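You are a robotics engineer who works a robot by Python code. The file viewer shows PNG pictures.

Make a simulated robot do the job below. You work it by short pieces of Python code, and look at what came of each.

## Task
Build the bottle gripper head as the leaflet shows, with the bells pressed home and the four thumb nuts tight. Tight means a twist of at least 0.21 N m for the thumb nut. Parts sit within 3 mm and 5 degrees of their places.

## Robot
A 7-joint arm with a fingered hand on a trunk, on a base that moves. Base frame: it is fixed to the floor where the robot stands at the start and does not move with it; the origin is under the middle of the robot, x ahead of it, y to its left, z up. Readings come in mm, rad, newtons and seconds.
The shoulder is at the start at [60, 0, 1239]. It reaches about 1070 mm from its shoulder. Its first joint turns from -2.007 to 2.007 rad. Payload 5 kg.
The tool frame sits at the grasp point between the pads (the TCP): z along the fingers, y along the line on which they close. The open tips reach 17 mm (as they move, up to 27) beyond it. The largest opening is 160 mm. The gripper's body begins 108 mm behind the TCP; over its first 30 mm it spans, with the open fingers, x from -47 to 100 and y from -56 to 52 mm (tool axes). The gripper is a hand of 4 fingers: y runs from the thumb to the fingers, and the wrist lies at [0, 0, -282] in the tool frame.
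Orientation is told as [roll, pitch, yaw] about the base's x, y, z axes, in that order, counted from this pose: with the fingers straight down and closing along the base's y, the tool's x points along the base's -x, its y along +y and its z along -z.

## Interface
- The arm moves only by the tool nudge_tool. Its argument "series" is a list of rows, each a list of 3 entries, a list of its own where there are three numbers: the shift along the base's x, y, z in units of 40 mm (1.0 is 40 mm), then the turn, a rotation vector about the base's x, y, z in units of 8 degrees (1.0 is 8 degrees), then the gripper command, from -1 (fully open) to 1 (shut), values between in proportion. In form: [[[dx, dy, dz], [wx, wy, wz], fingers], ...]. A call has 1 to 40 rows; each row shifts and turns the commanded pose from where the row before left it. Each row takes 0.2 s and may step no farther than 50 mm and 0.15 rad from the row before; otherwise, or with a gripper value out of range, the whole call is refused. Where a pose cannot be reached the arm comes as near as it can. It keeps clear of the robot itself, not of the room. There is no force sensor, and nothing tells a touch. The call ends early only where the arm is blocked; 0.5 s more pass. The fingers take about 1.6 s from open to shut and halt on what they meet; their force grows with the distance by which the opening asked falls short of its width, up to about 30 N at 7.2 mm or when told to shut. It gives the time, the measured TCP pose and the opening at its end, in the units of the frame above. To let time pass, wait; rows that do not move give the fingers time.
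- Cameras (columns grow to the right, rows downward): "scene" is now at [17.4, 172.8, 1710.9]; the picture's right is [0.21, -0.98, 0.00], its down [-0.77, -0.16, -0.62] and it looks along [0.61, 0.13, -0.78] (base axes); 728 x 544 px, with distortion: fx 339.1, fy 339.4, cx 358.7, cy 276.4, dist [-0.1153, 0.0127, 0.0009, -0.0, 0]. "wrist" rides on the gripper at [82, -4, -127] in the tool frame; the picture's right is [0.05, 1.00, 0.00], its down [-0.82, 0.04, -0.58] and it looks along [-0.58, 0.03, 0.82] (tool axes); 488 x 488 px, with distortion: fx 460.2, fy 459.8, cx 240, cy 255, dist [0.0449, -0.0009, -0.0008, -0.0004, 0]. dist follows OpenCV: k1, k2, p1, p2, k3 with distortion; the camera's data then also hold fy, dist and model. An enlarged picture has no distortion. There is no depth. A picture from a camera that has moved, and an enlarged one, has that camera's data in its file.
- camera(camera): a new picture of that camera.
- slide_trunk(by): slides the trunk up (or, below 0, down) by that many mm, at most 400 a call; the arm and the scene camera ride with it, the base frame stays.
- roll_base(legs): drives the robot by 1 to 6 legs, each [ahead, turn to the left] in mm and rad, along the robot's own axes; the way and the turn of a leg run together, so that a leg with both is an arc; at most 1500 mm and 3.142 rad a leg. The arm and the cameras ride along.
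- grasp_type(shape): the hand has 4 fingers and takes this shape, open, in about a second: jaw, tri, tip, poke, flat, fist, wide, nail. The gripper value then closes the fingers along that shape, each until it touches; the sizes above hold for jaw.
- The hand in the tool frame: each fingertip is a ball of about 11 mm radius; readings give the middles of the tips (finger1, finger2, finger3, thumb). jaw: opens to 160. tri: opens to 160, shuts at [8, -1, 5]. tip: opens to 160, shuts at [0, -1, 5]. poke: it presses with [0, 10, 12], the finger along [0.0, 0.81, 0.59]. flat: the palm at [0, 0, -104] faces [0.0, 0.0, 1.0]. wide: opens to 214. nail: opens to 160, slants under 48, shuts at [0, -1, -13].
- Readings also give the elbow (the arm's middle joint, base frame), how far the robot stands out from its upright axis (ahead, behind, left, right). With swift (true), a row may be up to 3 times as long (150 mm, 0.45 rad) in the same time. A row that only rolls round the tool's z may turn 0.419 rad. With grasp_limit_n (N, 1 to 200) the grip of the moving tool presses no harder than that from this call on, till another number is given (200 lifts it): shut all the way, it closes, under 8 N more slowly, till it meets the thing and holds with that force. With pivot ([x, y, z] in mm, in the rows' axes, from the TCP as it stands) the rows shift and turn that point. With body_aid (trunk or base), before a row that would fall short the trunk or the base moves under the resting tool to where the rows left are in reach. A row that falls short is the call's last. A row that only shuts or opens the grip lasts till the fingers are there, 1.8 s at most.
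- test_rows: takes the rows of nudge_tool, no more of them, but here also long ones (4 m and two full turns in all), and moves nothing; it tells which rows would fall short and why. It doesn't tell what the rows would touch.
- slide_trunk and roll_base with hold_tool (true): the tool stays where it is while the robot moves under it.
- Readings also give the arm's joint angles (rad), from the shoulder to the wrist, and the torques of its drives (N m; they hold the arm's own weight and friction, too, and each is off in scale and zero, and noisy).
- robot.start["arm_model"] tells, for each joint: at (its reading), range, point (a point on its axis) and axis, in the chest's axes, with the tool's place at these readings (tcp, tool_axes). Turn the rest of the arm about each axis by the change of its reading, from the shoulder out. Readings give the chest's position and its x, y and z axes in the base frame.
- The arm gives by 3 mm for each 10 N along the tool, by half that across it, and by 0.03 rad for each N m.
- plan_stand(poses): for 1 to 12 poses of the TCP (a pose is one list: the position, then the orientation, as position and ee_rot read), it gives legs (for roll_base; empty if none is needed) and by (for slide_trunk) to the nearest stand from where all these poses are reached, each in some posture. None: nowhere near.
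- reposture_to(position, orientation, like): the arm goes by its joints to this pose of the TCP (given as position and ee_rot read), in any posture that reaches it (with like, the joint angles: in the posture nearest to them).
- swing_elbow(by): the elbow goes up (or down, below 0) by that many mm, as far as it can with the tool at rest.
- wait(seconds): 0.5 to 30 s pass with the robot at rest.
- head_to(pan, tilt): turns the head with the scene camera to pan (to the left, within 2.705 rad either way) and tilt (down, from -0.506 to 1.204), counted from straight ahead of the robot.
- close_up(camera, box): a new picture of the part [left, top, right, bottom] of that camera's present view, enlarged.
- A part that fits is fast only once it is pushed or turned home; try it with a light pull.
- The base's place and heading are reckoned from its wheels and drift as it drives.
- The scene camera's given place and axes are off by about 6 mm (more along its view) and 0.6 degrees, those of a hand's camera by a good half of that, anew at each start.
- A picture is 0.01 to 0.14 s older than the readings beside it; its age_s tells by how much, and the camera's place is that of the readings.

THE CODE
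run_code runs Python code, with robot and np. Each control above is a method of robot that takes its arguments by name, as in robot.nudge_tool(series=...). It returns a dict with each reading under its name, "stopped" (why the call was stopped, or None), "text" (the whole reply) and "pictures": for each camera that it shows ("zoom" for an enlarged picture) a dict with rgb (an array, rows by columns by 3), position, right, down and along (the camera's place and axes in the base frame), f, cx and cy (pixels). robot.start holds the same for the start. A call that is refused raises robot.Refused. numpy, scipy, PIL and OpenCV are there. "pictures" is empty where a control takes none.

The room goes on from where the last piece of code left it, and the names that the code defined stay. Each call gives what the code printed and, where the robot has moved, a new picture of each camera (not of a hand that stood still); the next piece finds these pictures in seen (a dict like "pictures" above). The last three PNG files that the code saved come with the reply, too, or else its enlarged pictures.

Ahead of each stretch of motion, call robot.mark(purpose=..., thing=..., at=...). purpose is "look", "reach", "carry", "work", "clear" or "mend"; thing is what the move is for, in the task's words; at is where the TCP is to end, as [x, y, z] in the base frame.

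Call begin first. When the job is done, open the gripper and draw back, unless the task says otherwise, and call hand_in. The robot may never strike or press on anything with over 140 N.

Request:
begin()

```text
The code runs in /workdir/runs/start0.
time_s: 0.0
position: [388.3, -338.8, 1186.1]
ee_rot: [-0.002, 0.0, -0.001]
grip_width: 160.1
shape: jaw
fingertips: [[30.1, 89.8, 7.7], [-0.1, 90.0, 6.9], [-30.0, 90.1, 6.9], [-0.1, -91.7, 3.3]]
joint angles: [1.508, 0.23, 0.803, 1.88, -0.55, 1.304, -2.569]
joint torques: [-0.51, -16.12, 3.15, -10.54, 0.05, -0.1, -0.12]
elbow: [95.5, -115.9, 1609.1]
trunk travel left (down, up): [-848.0, 142.0]
robot x, y, heading: [0.8, -0.8, 0.003]
stands out: [455.0, 302.0, 345.0, 446.0]
chest position: [-0.7, 0.4, 1238.8]
chest axes: [[1.0, 0.0, 0.0], [0.0, 1.0, 0.0], [0.0, 0.0, 1.0]]
head pan, tilt: [0.208, 0.902]
at 0 s; pictures: scene, wrist
```

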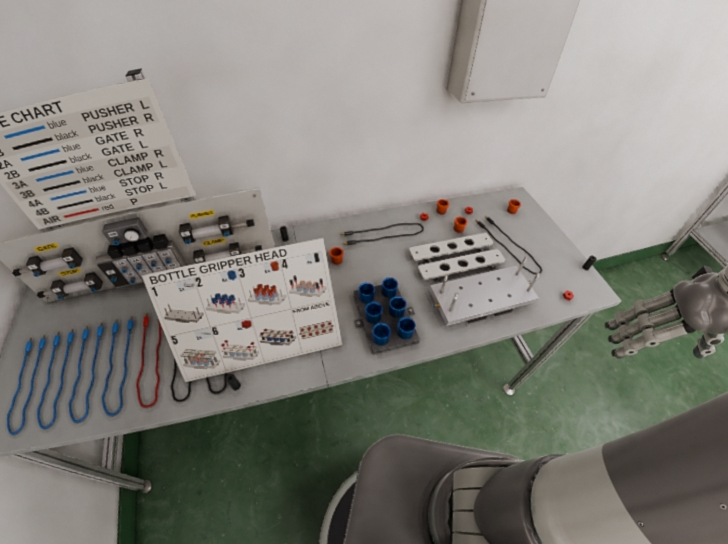

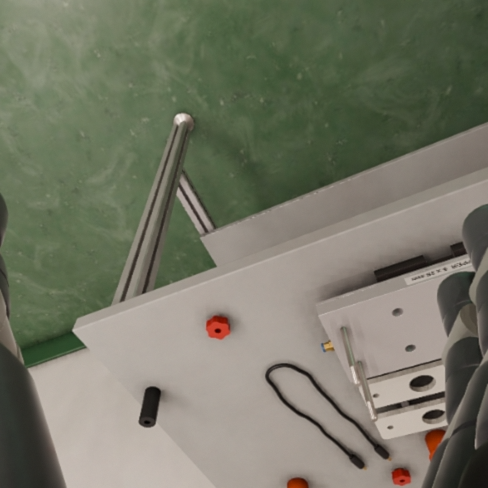

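```python
from PIL import Image
import json
def sv(p,name,scale=1):
    im=Image.fromarray(np.asarray(p['rgb']).astype(np.uint8))
    if scale!=1: im=im.resize((int(im.width*scale),int(im.height*scale)),Image.LANCZOS)
    im.save(name)
r=robot.close_up(camera='scene',box=[140,230,350,390]); z=r['pictures']['zoom']; sv(z,'a.png'); print(z['rgb'].shape, {k:v for k,v in z.items() if k!='rgb'})
r=robot.close_up(camera='scene',box=[320,170,630,400]); z=r['pictures']['zoom']; sv(z,'b.png')
print(robot.start.keys()); print(robot.start['arm_model'])
print({k:v for k,v in robot.start['pictures']['scene'].items() if k!='rgb'})
print({k:v for k,v in robot.start['pictures']['wrist'].items() if k!='rgb'})
```

```text
(543, 728, 3) {'position': array([  17.4,  172.8, 1710.9]), 'right': array([ 0.2065, -0.9785,  0.    ]), 'down': array([-0.768 , -0.162 , -0.6196]), 'along': array([ 0.6062,  0.128 , -0.7849]), 'f': 1081.6, 'cx': 750.5, 'cy': 156.4, 'age_s': 0.025}
dict_keys(['stopped', 'text', 'time_s', 'position', 'ee_rot', 'grip_width', 'shape', 'fingertips', 'joint angles', 'joint torques', 'elbow', 'trunk travel left (down, up)', 'robot x, y, heading', 'stands out', 'chest position', 'chest axes', 'head pan, tilt', 'pictures', 'arm_model'])
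{'at': [1.50796, 0.23073, 0.80268, 1.88007, -0.5503, 1.30394, -2.56965], 'range': [[-1.95477, 1.95477], [-0.31416, 2.70526], [-2.56563, 2.56563], [0.03491, 2.56563], [-2.86234, 2.86234], [-2.86234, 2.86234], [-3.00197, 3.00197]], 'point': [[60.0, 0.1, -99.9], [60.0, 0.1, 0.1], [61.6, -26.4, 113.1], [95.6, -113.2, 370.4], [195.8, -196.1, 348.8], [388.3, -337.9, 229.2], [388.3, -337.9, 159.2]], 'axis': [[0.0, 0.0, -1.0], [0.998, 0.0629, 0.0], [0.0144, -0.2283, 0.9735], [0.6494, 0.7425, 0.1645], [0.7199, -0.5304, -0.4477], [0.7283, 0.468, -0.5005], [-0.0001, -0.0006, -1.0]], 'slides': [False, False, False, False, False, False, False], 'tcp': [388.2, -338.0, -52.6], 'tool_axes': [[-1.0, 0.0007, 0.0001], [0.0007, 1.0, -0.0006], [-0.0001, -0.0006, -1.0]]}
{'position': array([  17.4,  172.8, 1710.9]), 'right': array([ 0.2065, -0.9785,  0.    ]), 'down': array([-0.768 , -0.162 , -0.6196]), 'along': array([ 0.6062,  0.128 , -0.7849]), 'f': 339.1, 'cx': 358.7, 'cy': 276.4, 'fy': 339.4, 'dist': array([-0.1153,  0.0127,  0.0009, -0.    ,  0.    ]), 'model': 'radial', 'age_s': 0.025}
{'position': array([ 306.3, -342.1, 1311.8]), 'right': array([-5.130e-02,  9.987e-01, -1.000e-04]), 'down': array([0.816 , 0.0419, 0.5766]), 'along': array([ 0.5758,  0.0295, -0.8171]), 'f': 460.2, 'cx': 240.0, 'cy': 255.0, 'fy': 459.8, 'dist': array([ 0.0449, -0.0009, -0.0008, -0.0004,  0.    ]), 'model': 'radial', 'age_s': 0.033}
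at 0 s; pictures: a.png, b.png
```

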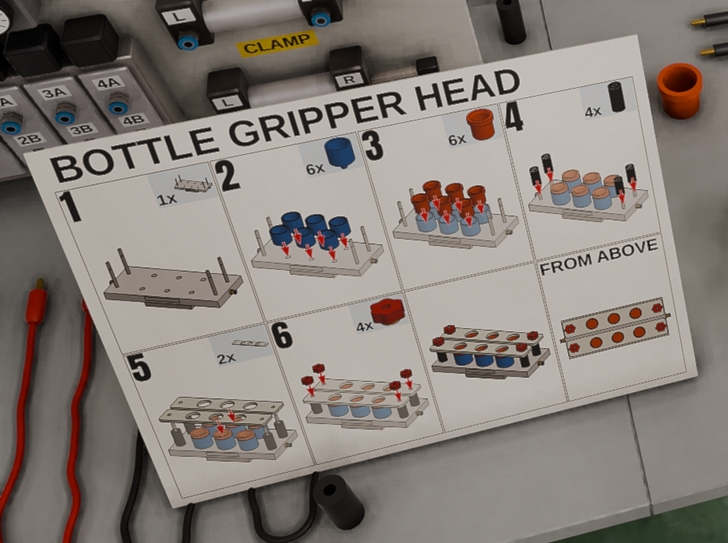

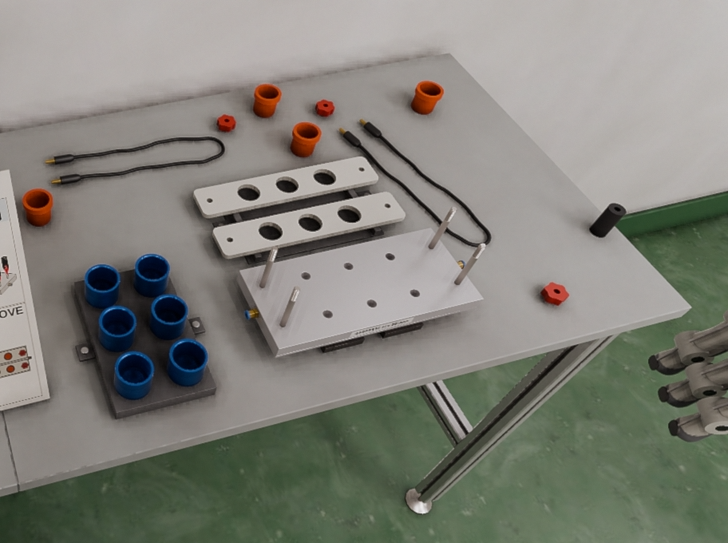

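```python
def zoom(cam,box,name):
    r=robot.close_up(camera=cam,box=box); z=r['pictures']['zoom']; sv(z,name); return z
zoom('scene',[140,255,260,345],'a.png')
zoom('scene',[230,240,350,330],'b.png')
zoom('scene',[160,300,280,390],'c.png')
```

```text
at 0 s; pictures: a.png, b.png, c.png
```

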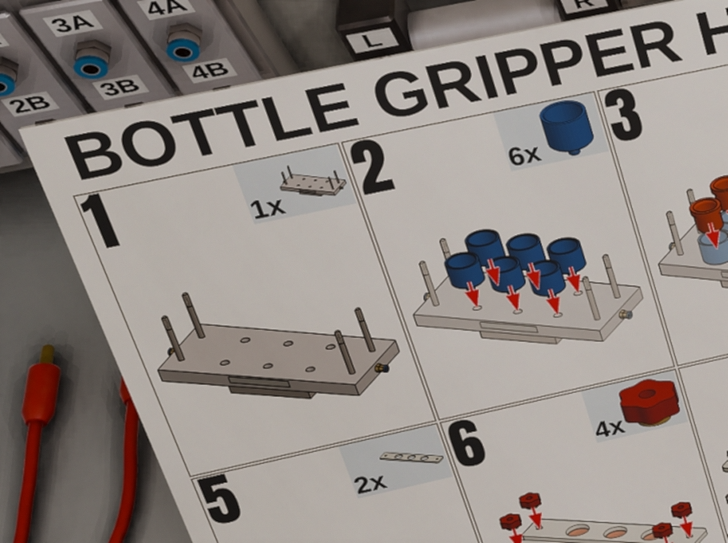

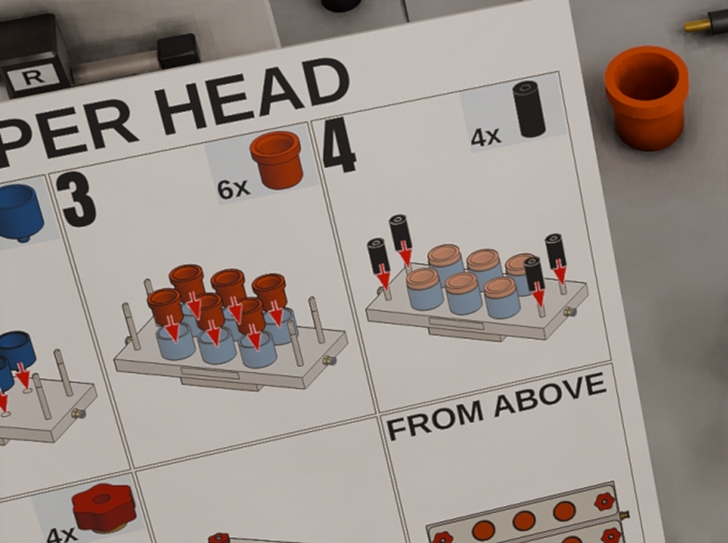

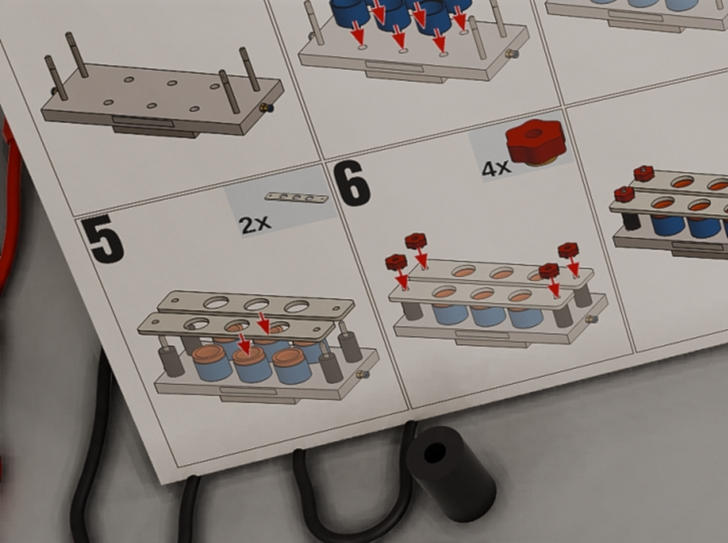

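```python
zoom('scene',[240,290,360,380],'a.png')
zoom('scene',[0,190,300,420],'b.png')
zoom('scene',[400,220,550,335],'c.png')
```

```text
at 0 s; pictures: a.png, b.png, c.png
```

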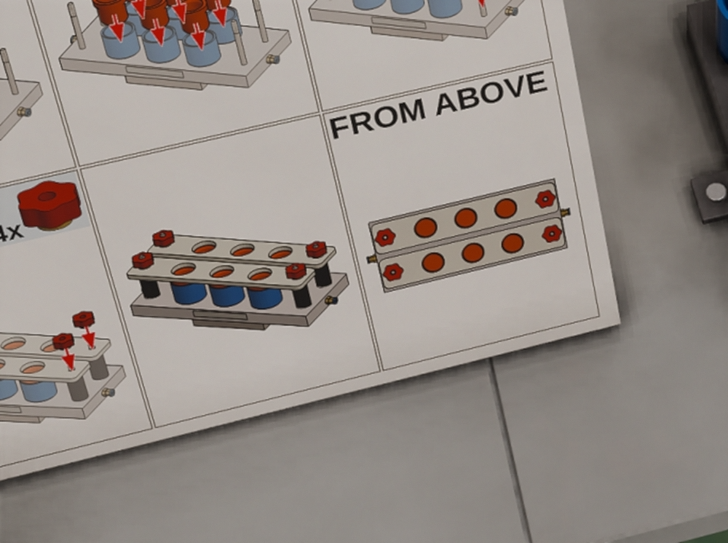

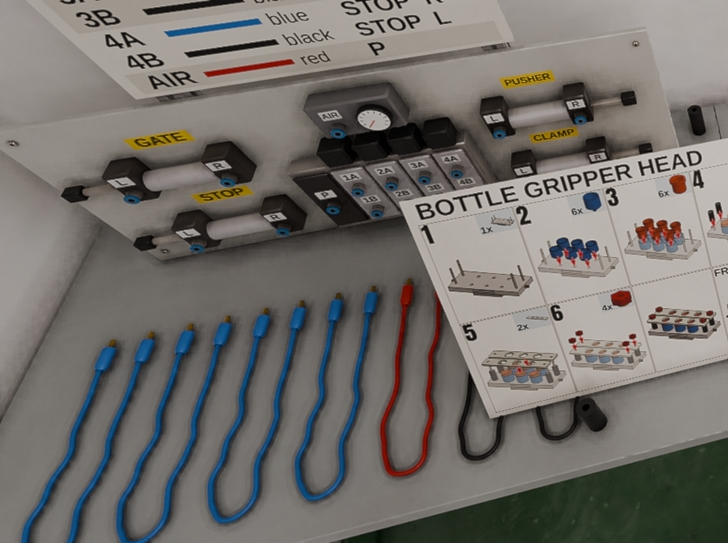

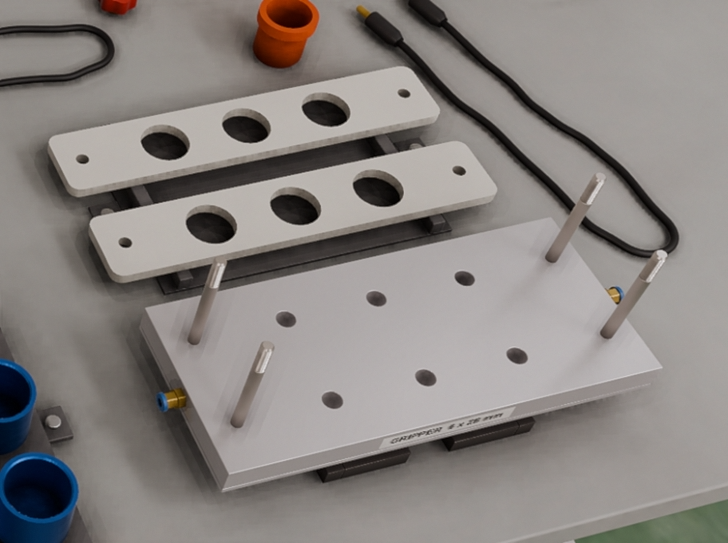

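```python
zoom('scene',[330,265,450,365],'a.png')
zoom('scene',[240,190,400,290],'b.png')
zoom('scene',[560,130,728,330],'c.png')
```

```text
at 0 s; pictures: a.png, b.png, c.png
```

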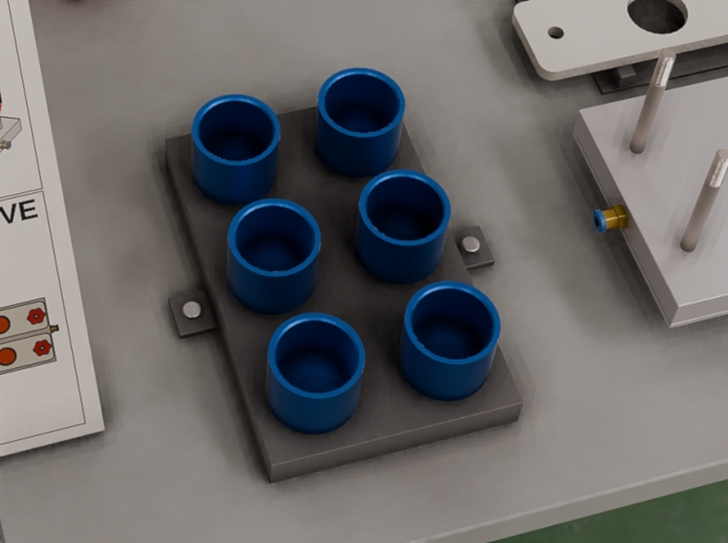

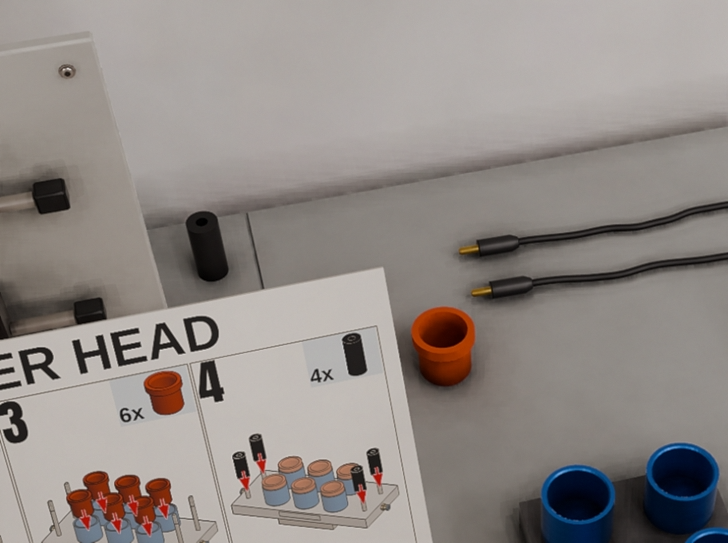

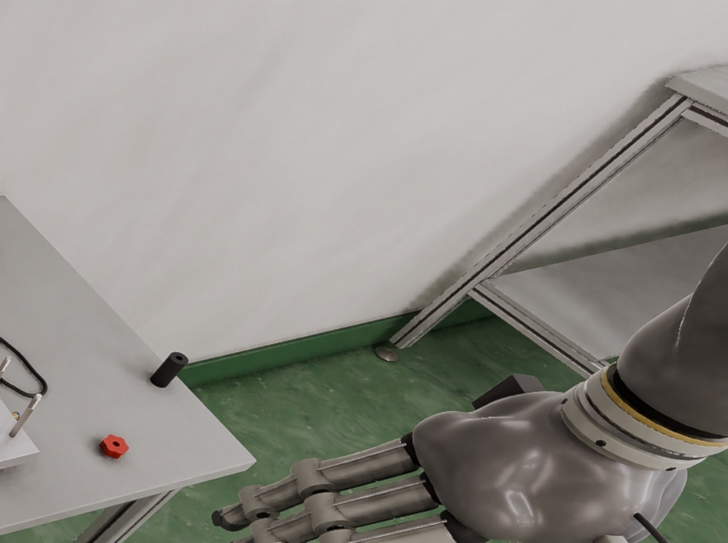

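```python
import cv2
from scipy.spatial.transform import Rotation as Rot
def Kof(p): return np.array([[p['f'],0,p['cx']],[0,p.get('fy',p['f']),p['cy']],[0,0,1.]])
def Rof(p): return np.array([p['right'],p['down'],p['along']],float)
def ray(p,uv):
    d=np.asarray(p.get('dist',np.zeros(5)),float)
    n=cv2.undistortPointsIter(np.array([[uv]],float),Kof(p),d,None,None,(3,100,1e-9))[0,0]
    v=Rof(p).T@np.array([n[0],n[1],1.]); return np.array(p['position'],float),v/np.linalg.norm(v)
def onz(p,uv,z):
    o,v=ray(p,uv); return o+v*(z-o[2])/v[2]
def proj(p,X):
    X=np.atleast_2d(np.asarray(X,float)); c=(X-p['position'])@Rof(p).T
    u,_=cv2.projectPoints(c,np.zeros(3),np.zeros(3),Kof(p),np.asarray(p.get('dist',np.zeros(5)),float))
    u=u[:,0]; return u if len(u)>1 else u[0]
def tri(obs):
    A=np.zeros((3,3));b=np.zeros(3);rs=[]
    for p,uv in obs:
        o,v=ray(p,uv);M=np.eye(3)-np.outer(v,v);A+=M;b+=M@o;rs.append((o,M))
    X=np.linalg.solve(A,b); return X,[round(float(np.linalg.norm(M@(X-o))),2) for o,M in rs]
np.set_printoptions(precision=2,suppress=True,linewidth=150)
S0=robot.start['pictures']['scene'];W0=robot.start['pictures']['wrist']
zs=zoom('scene',[520,230,640,320],'a.png')
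zw=zoom('wrist',[50,280,250,480],'b.png')
zw2=zoom('wrist',[290,240,488,488],'c.png')
```

```text
at 0 s; pictures: a.png, b.png, c.png
```

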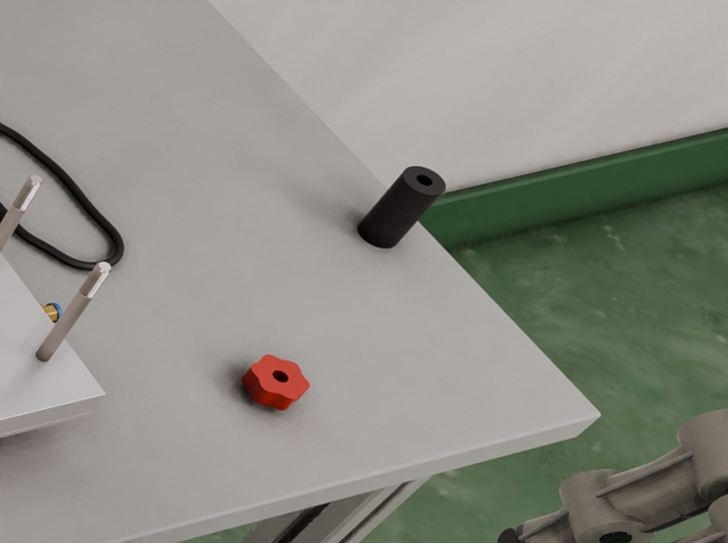

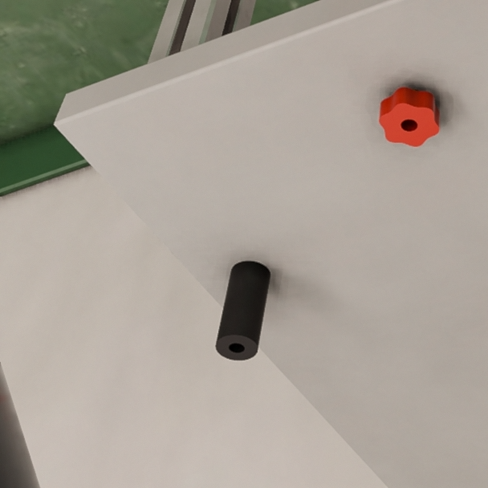

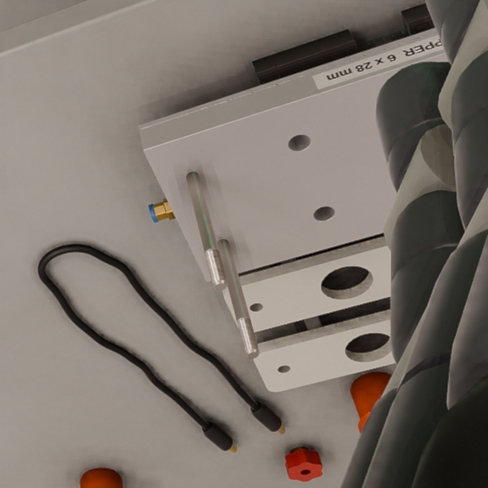

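```python
print('nut',tri([(zs,(280.5,376)),(zw,(409,125))]))
print('spacer top',tri([(zs,(424,180)),(zw,(236.5,348))]))
print('corner',tri([(zs,(600,414)),(zw,(55,124))]))
zp=zoom('scene',[400,220,550,335],'a.png')
print('hole',tri([(zp,(516,355)),(zw2,(299,143))]))
print('hole',tri([(zp,(465,278)),(zw2,(323.5,213.5))]))
print('plate corner',tri([(zp,(662,367)),(zw2,(143,149))]))
print('stud top',tri([(zp,(661,254)),(zw2,(218,283))]))
print('stud top',tri([(zp,(600,177)),(zw2,(252,354))]))
print('bar hole',tri([(zp,(459,171)),(zw2,(256,307))]))
print('bar hole',tri([(zp,(404,93)),(zw2,(284,369))]))
```

```text
nut (array([ 720.74, -348.54,  888.8 ]), [1.94, 1.94])
spacer top (array([ 863.5 , -439.91,  924.38]), [2.15, 2.15])
corner (array([ 745.99, -538.05,  871.51]), [2.57, 2.57])
hole (array([ 654.76, -143.53,  915.79]), [1.37, 1.37])
hole (array([ 710.58, -114.63,  916.96]), [1.27, 1.27])
plate corner (array([ 664.66, -233.  ,  915.17]), [1.35, 1.35])
stud top (array([ 684.35, -201.63,  995.79]), [0.87, 0.87])
stud top (array([ 739.89, -171.72,  997.76]), [1.53, 1.53])
bar hole (array([ 830.72, -124.01,  893.26]), [1.58, 1.58])
bar hole (array([901.37, -87.14, 894.1 ]), [1.28, 1.28])
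at 0 s; pictures: a.png
```

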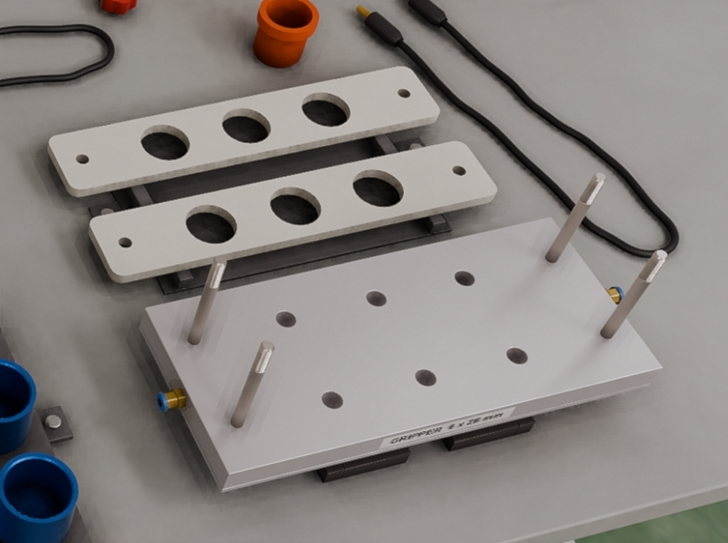

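```python
def ortho(p,z,xr,yr,res=1.5,name=None):
    xs=np.arange(xr[1],xr[0],-res); ys=np.arange(yr[1],yr[0],-res)
    X,Y=np.meshgrid(xs,ys,indexing='ij'); P=np.stack([X.ravel(),Y.ravel(),np.full(X.size,z)],1)
    u=proj(p,P).reshape(X.shape+(2,)).astype(np.float32)
    im=cv2.remap(np.ascontiguousarray(p['rgb']).astype(np.uint8),u[...,0],u[...,1],cv2.INTER_CUBIC)
    return im,xs,ys
im,xs,ys=ortho(S0,872,(0,1200),(-650,1250),1.6)
im=im.copy()
for x in range(0,1201,100):
    r=int((1200-x)/1.6); cv2.line(im,(0,r),(im.shape[1],r),(255,255,0),1); cv2.putText(im,str(x),(2,r-2),0,0.4,(255,255,0))
for y in range(-600,1201,100):
    c=int((1250-y)/1.6); cv2.line(im,(c,0),(c,im.shape[0]),(255,255,0),1); cv2.putText(im,str(y),(c+2,12),0,0.4,(255,255,0))
Image.fromarray(im).save('a.png')
for n,uv in dict(l_tl=(142,275),l_tr=(324,239),l_br=(342,345),l_bl=(186,382)).items(): print(n,onz(S0,uv,872),onz(S0,uv,1000))
```

```text
l_tl [ 522.73 1016.77  872.  ] [ 445.63  887.99 1000.  ]
l_tr [801.82 461.23 872.  ] [ 682.13  417.22 1000.  ]
l_br [422.77 305.01 872.  ] [ 360.92  284.84 1000.  ]
l_bl [227.71 679.69 872.  ] [ 195.62  602.35 1000.  ]
at 0 s; pictures: a.png
```

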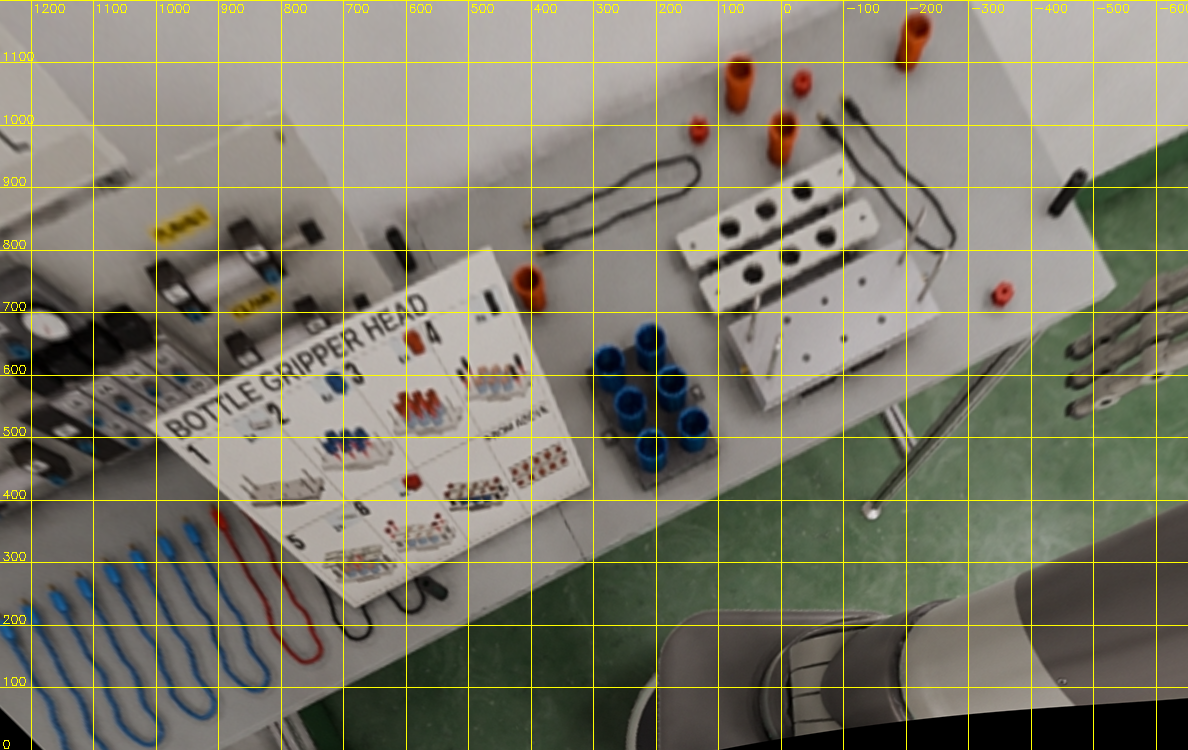

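```python
zb=zoom('scene',[330,265,450,365],'b.png')
for zz in (925,930,935):
    print(zz,[onz(zb,uv,zz)[:2] for uv in [(236,128),(361,101),(274,236),(404,207),(316,356),(452,321)]], np.linalg.norm(onz(zb,(267,356),zz)-onz(zb,(365,356),zz)))
H=[onz(zp,uv,916) for uv in [(286,319),(376,298),(465,278),(332,400),(426,377.5),(516,355)]]
print(np.array(H))
St=[onz(zp,uv,916) for uv in [(194,340),(237,422),(552,259),(607,334)]]
print(np.array(St))
for i,j in [(0,1),(1,2),(3,4),(4,5),(0,3),(1,4),(2,5)]: print(i,j,np.linalg.norm(H[i]-H[j]),np.degrees(np.arctan2(*(H[j]-H[i])[1::-1])))
print(np.linalg.norm(St[0]-St[1]),np.linalg.norm(St[0]-St[2]),np.linalg.norm(St[1]-St[3]))
print('leg',onz(S0,(509,389),10),onz(S0,(146,487),10))
print(robot.start['text'])
```

```text
925 [array([584.76, 269.04]), array([616.55, 206.19]), array([521.48, 236.8 ]), array([552.94, 174.  ]), array([457.33, 204.24]), array([490.6 , 141.51])] 47.92674740471946
930 [array([581.15, 268.43]), array([612.74, 205.98]), array([518.27, 236.39]), array([549.54, 173.99]), array([454.53, 204.04]), array([487.59, 141.71])] 47.6218310832745
935 [array([577.54, 267.82]), array([608.93, 205.76]), array([515.07, 235.99]), array([546.13, 173.99]), array([451.73, 203.84]), array([484.57, 141.91])] 47.31691476182954
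[[ 651.56   -0.35  916.  ]
 [ 680.83  -57.17  916.  ]
 [ 709.75 -114.52  916.  ]
 [ 594.29  -29.5   916.  ]
 [ 623.51  -86.85  916.  ]
 [ 652.85 -143.    916.  ]]
[[ 622.62   56.52  916.  ]
 [ 565.94   27.24  916.  ]
 [ 738.11 -171.68  916.  ]
 [ 681.75 -200.91  916.  ]]
0 1 63.91353505784605 -62.73483670769226
1 2 64.22706291051952 -63.243776060389244
3 4 64.36525961598784 -63.003782926453844
4 5 63.35588790098119 -62.4098145174702
0 3 64.25445833834502 -153.0278214274074
1 4 64.55586362275497 -152.62615883178708
2 5 63.63023729217469 -153.40767838595852
63.801537272225865 255.76144563476763 255.85930825205364
leg [ 762.35 -470.79   10.  ] [ -73.09 1151.94   10.  ]
time_s: 0.0
position: [388.3, -338.8, 1186.1]
ee_rot: [-0.002, 0.0, -0.001]
grip_width: 160.1
shape: jaw
fingertips: [[30.1, 89.8, 7.7], [-0.1, 90.0, 6.9], [-30.0, 90.1, 6.9], [-0.1, -91.7, 3.3]]
joint angles: [1.508, 0.23, 0.803, 1.88, -0.55, 1.304, -2.569]
joint torques: [-0.51, -16.12, 3.15, -10.54, 0.05, -0.1, -0.12]
elbow: [95.5, -115.9, 1609.1]
trunk travel left (down, up): [-848.0, 142.0]
robot x, y, heading: [0.8, -0.8, 0.003]
stands out: [455.0, 302.0, 345.0, 446.0]
chest position: [-0.7, 0.4, 1238.8]
chest axes: [[1.0, 0.0, 0.0], [0.0, 1.0, 0.0], [0.0, 0.0, 1.0]]
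head pan, tilt: [0.208, 0.902]
at 0 s; pictures: b.png
```

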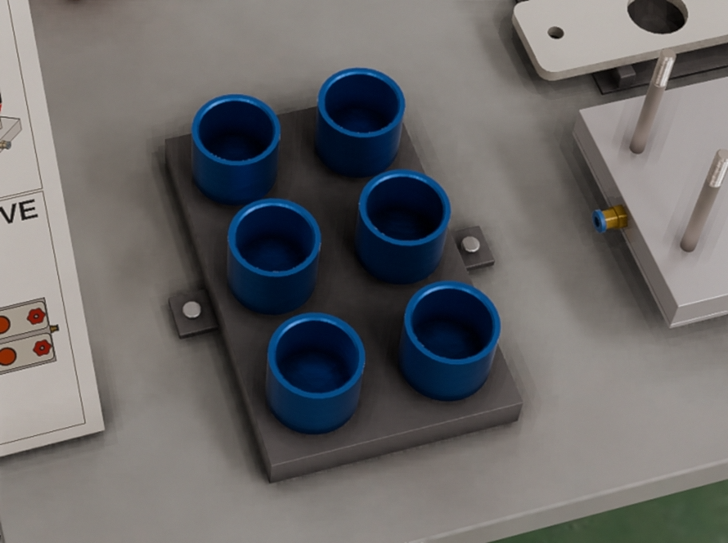

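```python
zoom('scene',[290,380,560,544],'a.png')
A=np.radians(27.1);U=np.array([np.cos(A),np.sin(A)]);V=np.array([-np.sin(A),np.cos(A)])
def uv(p): return np.array([np.dot(p[:2],U),np.dot(p[:2],V)])
for n,px,z in [('i1',(337,252),915),('i2',(443,204),915),('i3',(460,221),915),('i4',(514,203),915),('n1',(424,216),888),('n2',(469,210),888),('n3',(568,295),888),('s1',(283,229),924),('s2',(592,258),924),('s3',(228,377),924),('edge',(326,386),872),('edge',(620,302),872),('back',(521,186),872)]:
    P=onz(S0,px,z);print(n,P,uv(P))
print(robot.plan_stand(poses=[[652,-72,960,0,0,0],[520,200,930,0,0,0],[1105,-200,910,0,0,0],[1035,70,910,0,0,0],[863,-440,910,0,0,0],[700,400,910,0,0,0]])['text'])
```

```text
i1 [714.34 390.35 915.  ] [813.74  22.08]
i2 [1025.23   70.81  915.  ] [ 944.93 -404.  ]
i3 [945.92   7.63 915.  ] [ 845.55 -424.11]
i4 [1095.14 -194.4   915.  ] [ 886.35 -671.94]
n1 [975.28 132.58 888.  ] [ 928.6  -326.26]
n2 [1046.92  -30.73  888.  ] [ 917.98 -504.28]
n3 [ 715.66 -343.38  888.  ] [ 480.67 -631.69]
s1 [770.82 591.4  924.  ] [955.6  175.33]
s2 [ 859.76 -434.03  924.  ] [ 567.65 -778.04]
s3 [252.17 549.81 924.  ] [474.95 374.57]
edge [301.93 317.73 872.  ] [413.52 145.31]
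edge [ 736.81 -530.1   872.  ] [ 414.44 -807.55]
back [1277.32 -255.53  872.  ] [1020.68 -809.35]
legs: [[0.0, -0.675], [480.2, 0.0], [0.0, 0.937]]
by: 0.0
at 0 s; pictures: scene, wrist, a.png
```

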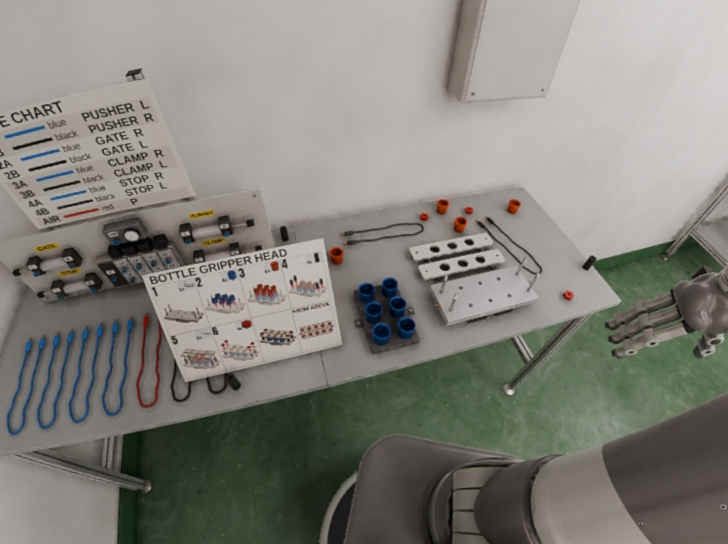

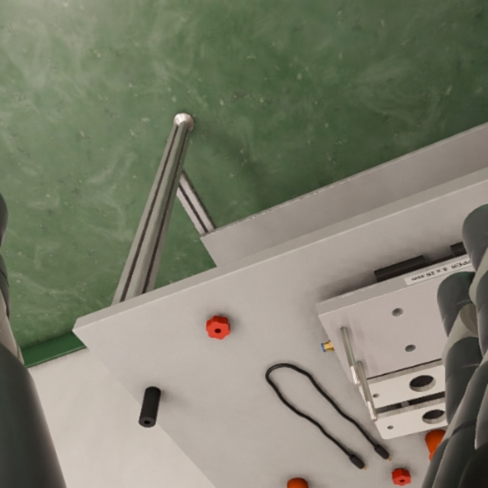

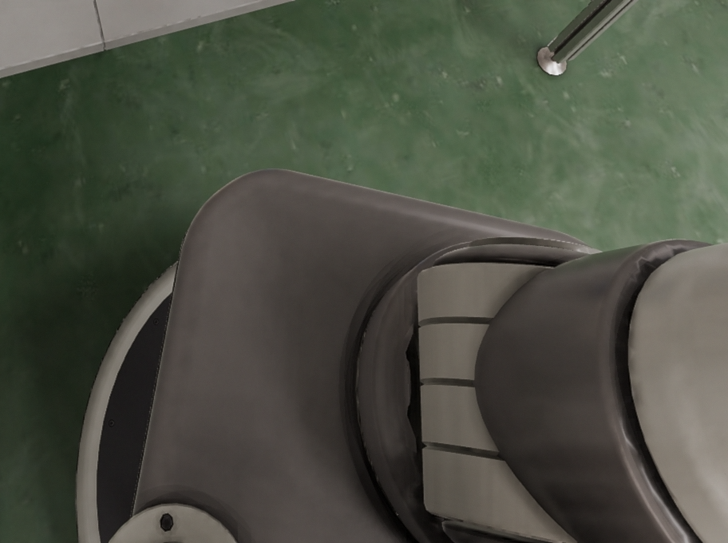

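```python
robot.mark(purpose='reach',thing='work stand in front of the base plate and bells',at=[765,-240,1186])
r=robot.roll_base(legs=[[0,-0.719],[157,0],[155,1.192]])
print(r['text'])
```

```text
time_s: 6.4
position: [763.4, -242.1, 1185.2]
ee_rot: [0.0, 0.0, 0.489]
grip_width: 160.1
shape: jaw
fingertips: [[30.4, 90.6, 5.3], [0.5, 89.8, 5.5], [-29.5, 90.6, 5.8], [-0.1, -91.7, 3.3]]
joint angles: [1.506, 0.23, 0.801, 1.88, -0.55, 1.304, -2.567]
joint torques: [-0.33, -16.96, 3.62, -10.34, 0.19, -0.06, -0.14]
elbow: [400.9, -180.1, 1610.3]
trunk travel left (down, up): [-848.0, 142.0]
robot x, y, heading: [262.3, -123.6, 0.489]
stands out: [455.0, 302.0, 345.0, 446.0]
chest position: [261.9, -124.2, 1236.9]
chest axes: [[0.8826, 0.4701, 0.0001], [-0.4701, 0.8826, 0.0002], [0.0, -0.0002, 1.0]]
head pan, tilt: [0.208, 0.902]
at 6 s; pictures: scene, wrist
```

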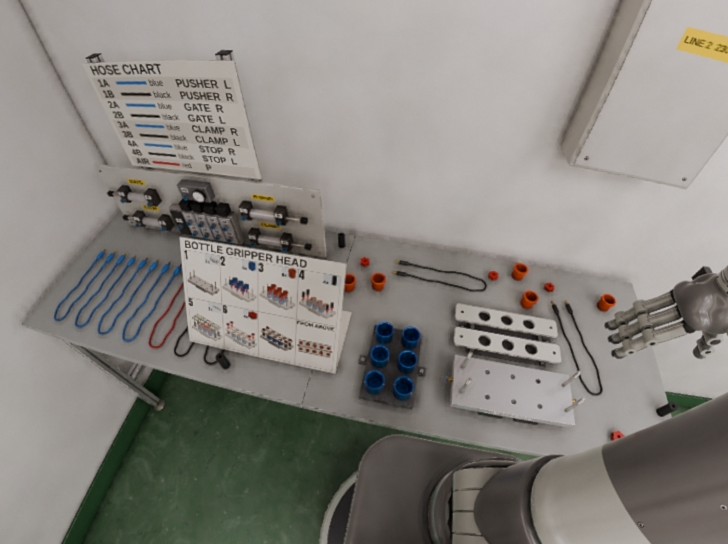

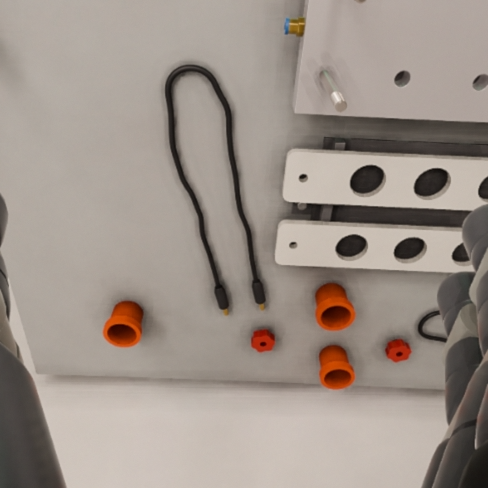

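```python
R1=r; S1=seen['scene'];W1=seen['wrist']
z1a=zoom('scene',[300,215,420,305],'a.png')
z1b=zoom('scene',[440,295,600,435],'b.png')
z1c=zoom('scene',[330,310,450,415],'c.png')
print({k:v for k,v in S1.items() if k!='rgb'})
```

```text
{'position': array([ 196.7,   35.2, 1710.9]), 'right': array([ 0.64, -0.77, -0.  ]), 'down': array([-0.6 , -0.5 , -0.62]), 'along': array([ 0.47,  0.4 , -0.78]), 'f': 339.1, 'cx': 358.7, 'cy': 276.4, 'fy': 339.4, 'dist': array([-0.12,  0.01,  0.  , -0.  ,  0.  ]), 'model': 'radial', 'age_s': 0.057}
at 6 s; pictures: a.png, b.png, c.png
```

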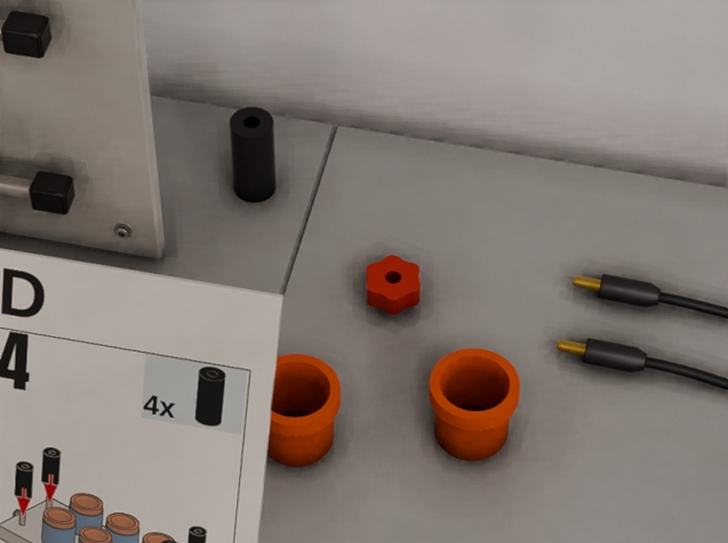

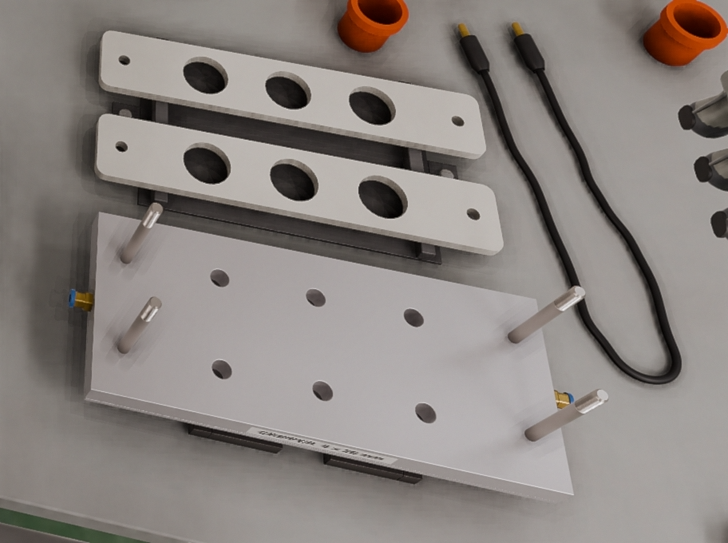

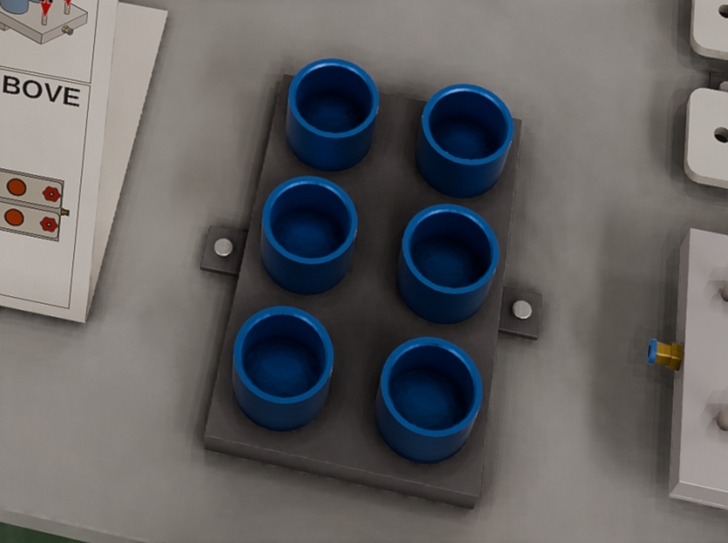

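```python
R0T=np.diag([-1.,1,-1])
def Rtool(e): return Rot.from_euler('xyz',e).as_matrix()@R0T
def eul(R): return Rot.from_matrix(R@R0T).as_euler('xyz')
for rr,W in ((robot.start,W0),(R1,W1)):
    Rt=Rtool(rr['ee_rot']); print(Rt.T@(W['position']-np.array(rr['position'])), (Rof(W)@Rt).round(4).tolist())
print(R1['position'],R1['ee_rot'],W1['position'].tolist(),W1['right'].tolist())
H1=np.array([onz(z1b,q,916) for q in [(219.5,278),(315.5,297.5),(413.5,317.5),(221.5,369),(322.5,391),(425.5,412.5)]]);print(H1)
for q0,q1 in zip([(286,319),(376,298),(465,278),(332,400),(426,377.5),(516,355)],[(219.5,278),(315.5,297.5),(413.5,317.5),(221.5,369),(322.5,391),(425.5,412.5)]): print(tri([(zp,q0),(z1b,q1)]))
for q0,q1 in zip([(236,128),(361,101),(274,236),(404,207),(316,356),(452,321)],[(333.5,97),(467.5,123),(310.5,218),(450,247),(284,353),(431.5,384)]): print(tri([(zb,q0),(z1c,q1)]))
for n,q in dict(backfoot=(167,9),frontfoot=(85,321)).items(): P=onz(z1c,q,872);print(n,P,uv(P))
zw1=zoom('wrist',[280,0,488,208],'a.png')
zw1b=zoom('wrist',[240,240,440,440],'b.png')
```

```text
[  82.     -3.63 -125.69] [[0.0523, 0.9986, -0.0019], [-0.816, 0.0416, -0.5767], [-0.5758, 0.0317, 0.817]]
[  80.65   -5.11 -128.4 ] [[0.0505, 0.9987, 0.0008], [-0.8156, 0.0416, -0.5771], [-0.5763, 0.0285, 0.8167]]
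[763.4, -242.1, 1185.2] [0.0, 0.0, 0.489] [694.6, -284.5, 1313.6] [-0.5137, 0.8579, -0.0008]
[[ 650.91   -3.33  916.  ]
 [ 680.48  -60.28  916.  ]
 [ 709.97 -117.22  916.  ]
 [ 594.17  -32.9   916.  ]
 [ 623.5   -90.08  916.  ]
 [ 653.32 -146.87  916.  ]]
(array([655.44,  -2.64, 909.79]), [1.32, 1.32])
(array([685.87, -60.18, 908.72]), [1.31, 1.31])
(array([ 715.61, -117.95,  908.38]), [0.99, 0.99])
(array([599.21, -32.57, 907.82]), [1.36, 1.36])
(array([628.68, -90.38, 907.99]), [1.27, 1.27])
(array([ 660.44, -148.28,  905.26]), [1.39, 1.39])
(array([579.02, 266.86, 930.64]), [1.94, 1.94])
(array([612.32, 204.75, 928.57]), [1.74, 1.74])
(array([518.58, 235.15, 927.11]), [1.93, 1.93])
(array([550.92, 172.76, 925.99]), [1.66, 1.66])
(array([456.52, 202.93, 924.1 ]), [1.75, 1.75])
(array([488.79, 140.2 , 925.77]), [1.78, 1.78])
backfoot [590.23 392.16 872.  ] [704.08  80.22]
frontfoot [420.04 301.36 872.  ] [511.21  76.93]
at 6 s; pictures: a.png, b.png
```

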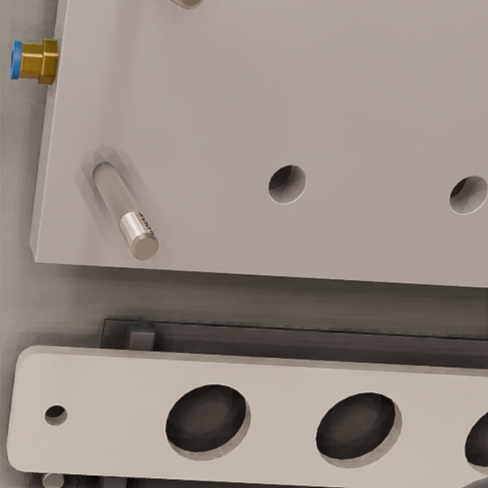

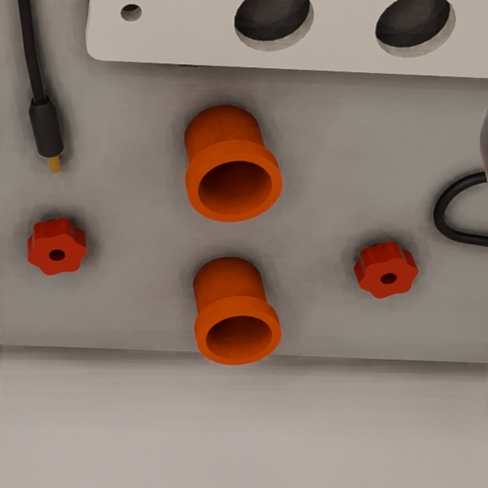

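```python
robot.mark(purpose='reach',thing='first bell',at=[551,173,921])
r=robot.grasp_type(shape='tip'); print(r['text'])
zoom('scene',[560,220,728,400],'a.png')
```

```text
time_s: 7.3
position: [763.5, -241.7, 1185.3]
ee_rot: [0.0, 0.0, 0.489]
grip_width: 160.1
shape: tip
fingertips: [[29.1, 124.5, -13.4], [0.5, 89.8, 5.5], [-30.0, 123.8, -14.1], [-1.1, -92.7, 3.7]]
joint angles: [1.506, 0.23, 0.801, 1.88, -0.55, 1.304, -2.569]
joint torques: [-0.64, -16.03, 3.45, -10.76, 0.11, 0.07, -0.06]
elbow: [400.4, -179.1, 1609.5]
trunk travel left (down, up): [-848.0, 142.0]
robot x, y, heading: [262.2, -123.6, 0.489]
stands out: [455.0, 302.0, 345.0, 447.0]
chest position: [261.9, -124.0, 1236.9]
chest axes: [[0.8826, 0.4702, 0.0], [-0.4702, 0.8826, 0.0001], [0.0001, 0.0, 1.0]]
head pan, tilt: [0.208, 0.902]
at 7 s; pictures: scene, wrist, a.png
```

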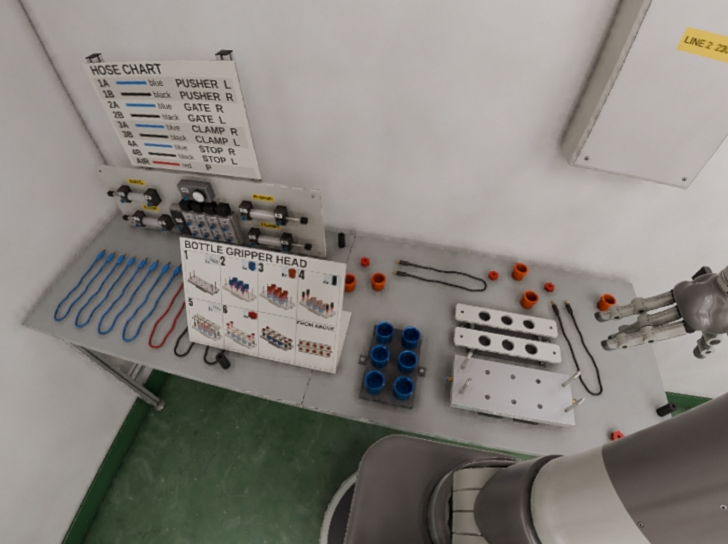

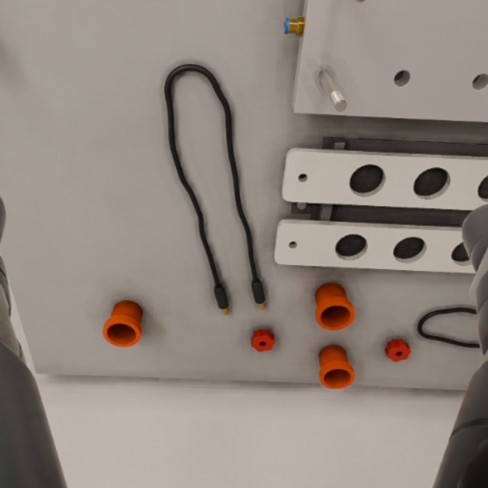

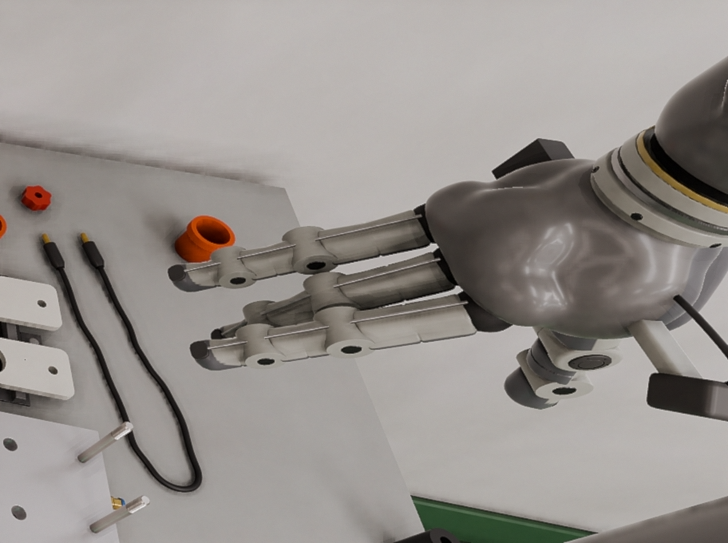

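```python
zh=zoom('scene',[560,220,728,400],'a.png')
zh2=zoom('scene',[590,270,700,360],'b.png')
Pt=np.array(r['position']);Rt=Rtool(r['ee_rot'])
def onplane(p,q,P0,n):
    o,v=ray(p,q); return o+v*np.dot(P0-o,n)/np.dot(v,n)
def toolpt(p,q,x): return Rt.T@(onplane(p,q,Pt+Rt[:,0]*x,Rt[:,0])-Pt)
for n,q,x in [('f1 tip',(201,351),30),('f1 dip',(266,361),42),('f1 pip',(351,349),42),('f1 base',(485,315),30),('f3 tip',(178,275),-30),('f3 dip',(238,281),-18),('f3 pip',(316,265),-18),('th dip',(566,390),13),('th pip',(592,361),13),('th tip',(520,387),0),('cam',(680,400),82)]:
    print(n,toolpt(zh,q,x))
W1b=seen['wrist'];print(Rt.T@(W1b['position']-Pt),W1b['position'])
```

```text
f1 tip [ 30.   134.59  -8.76]
f1 dip [ 42.   110.64 -28.61]
f1 pip [ 42.    81.46 -57.51]
f1 base [ 30.    34.47 -95.93]
f3 tip [-30.   134.71  -8.39]
f3 dip [-18.   110.62 -28.2 ]
f3 pip [-18.    82.03 -58.05]
th dip [ 13.   -84.41 -11.72]
th pip [ 13.   -68.95 -46.92]
th tip [ -0.   -83.62  12.7 ]
cam [  82.    -12.84 -119.39]
[  80.7   -5.2 -128.3] [ 694.7 -284.2 1313.6]
at 7 s; pictures: a.png, b.png
```

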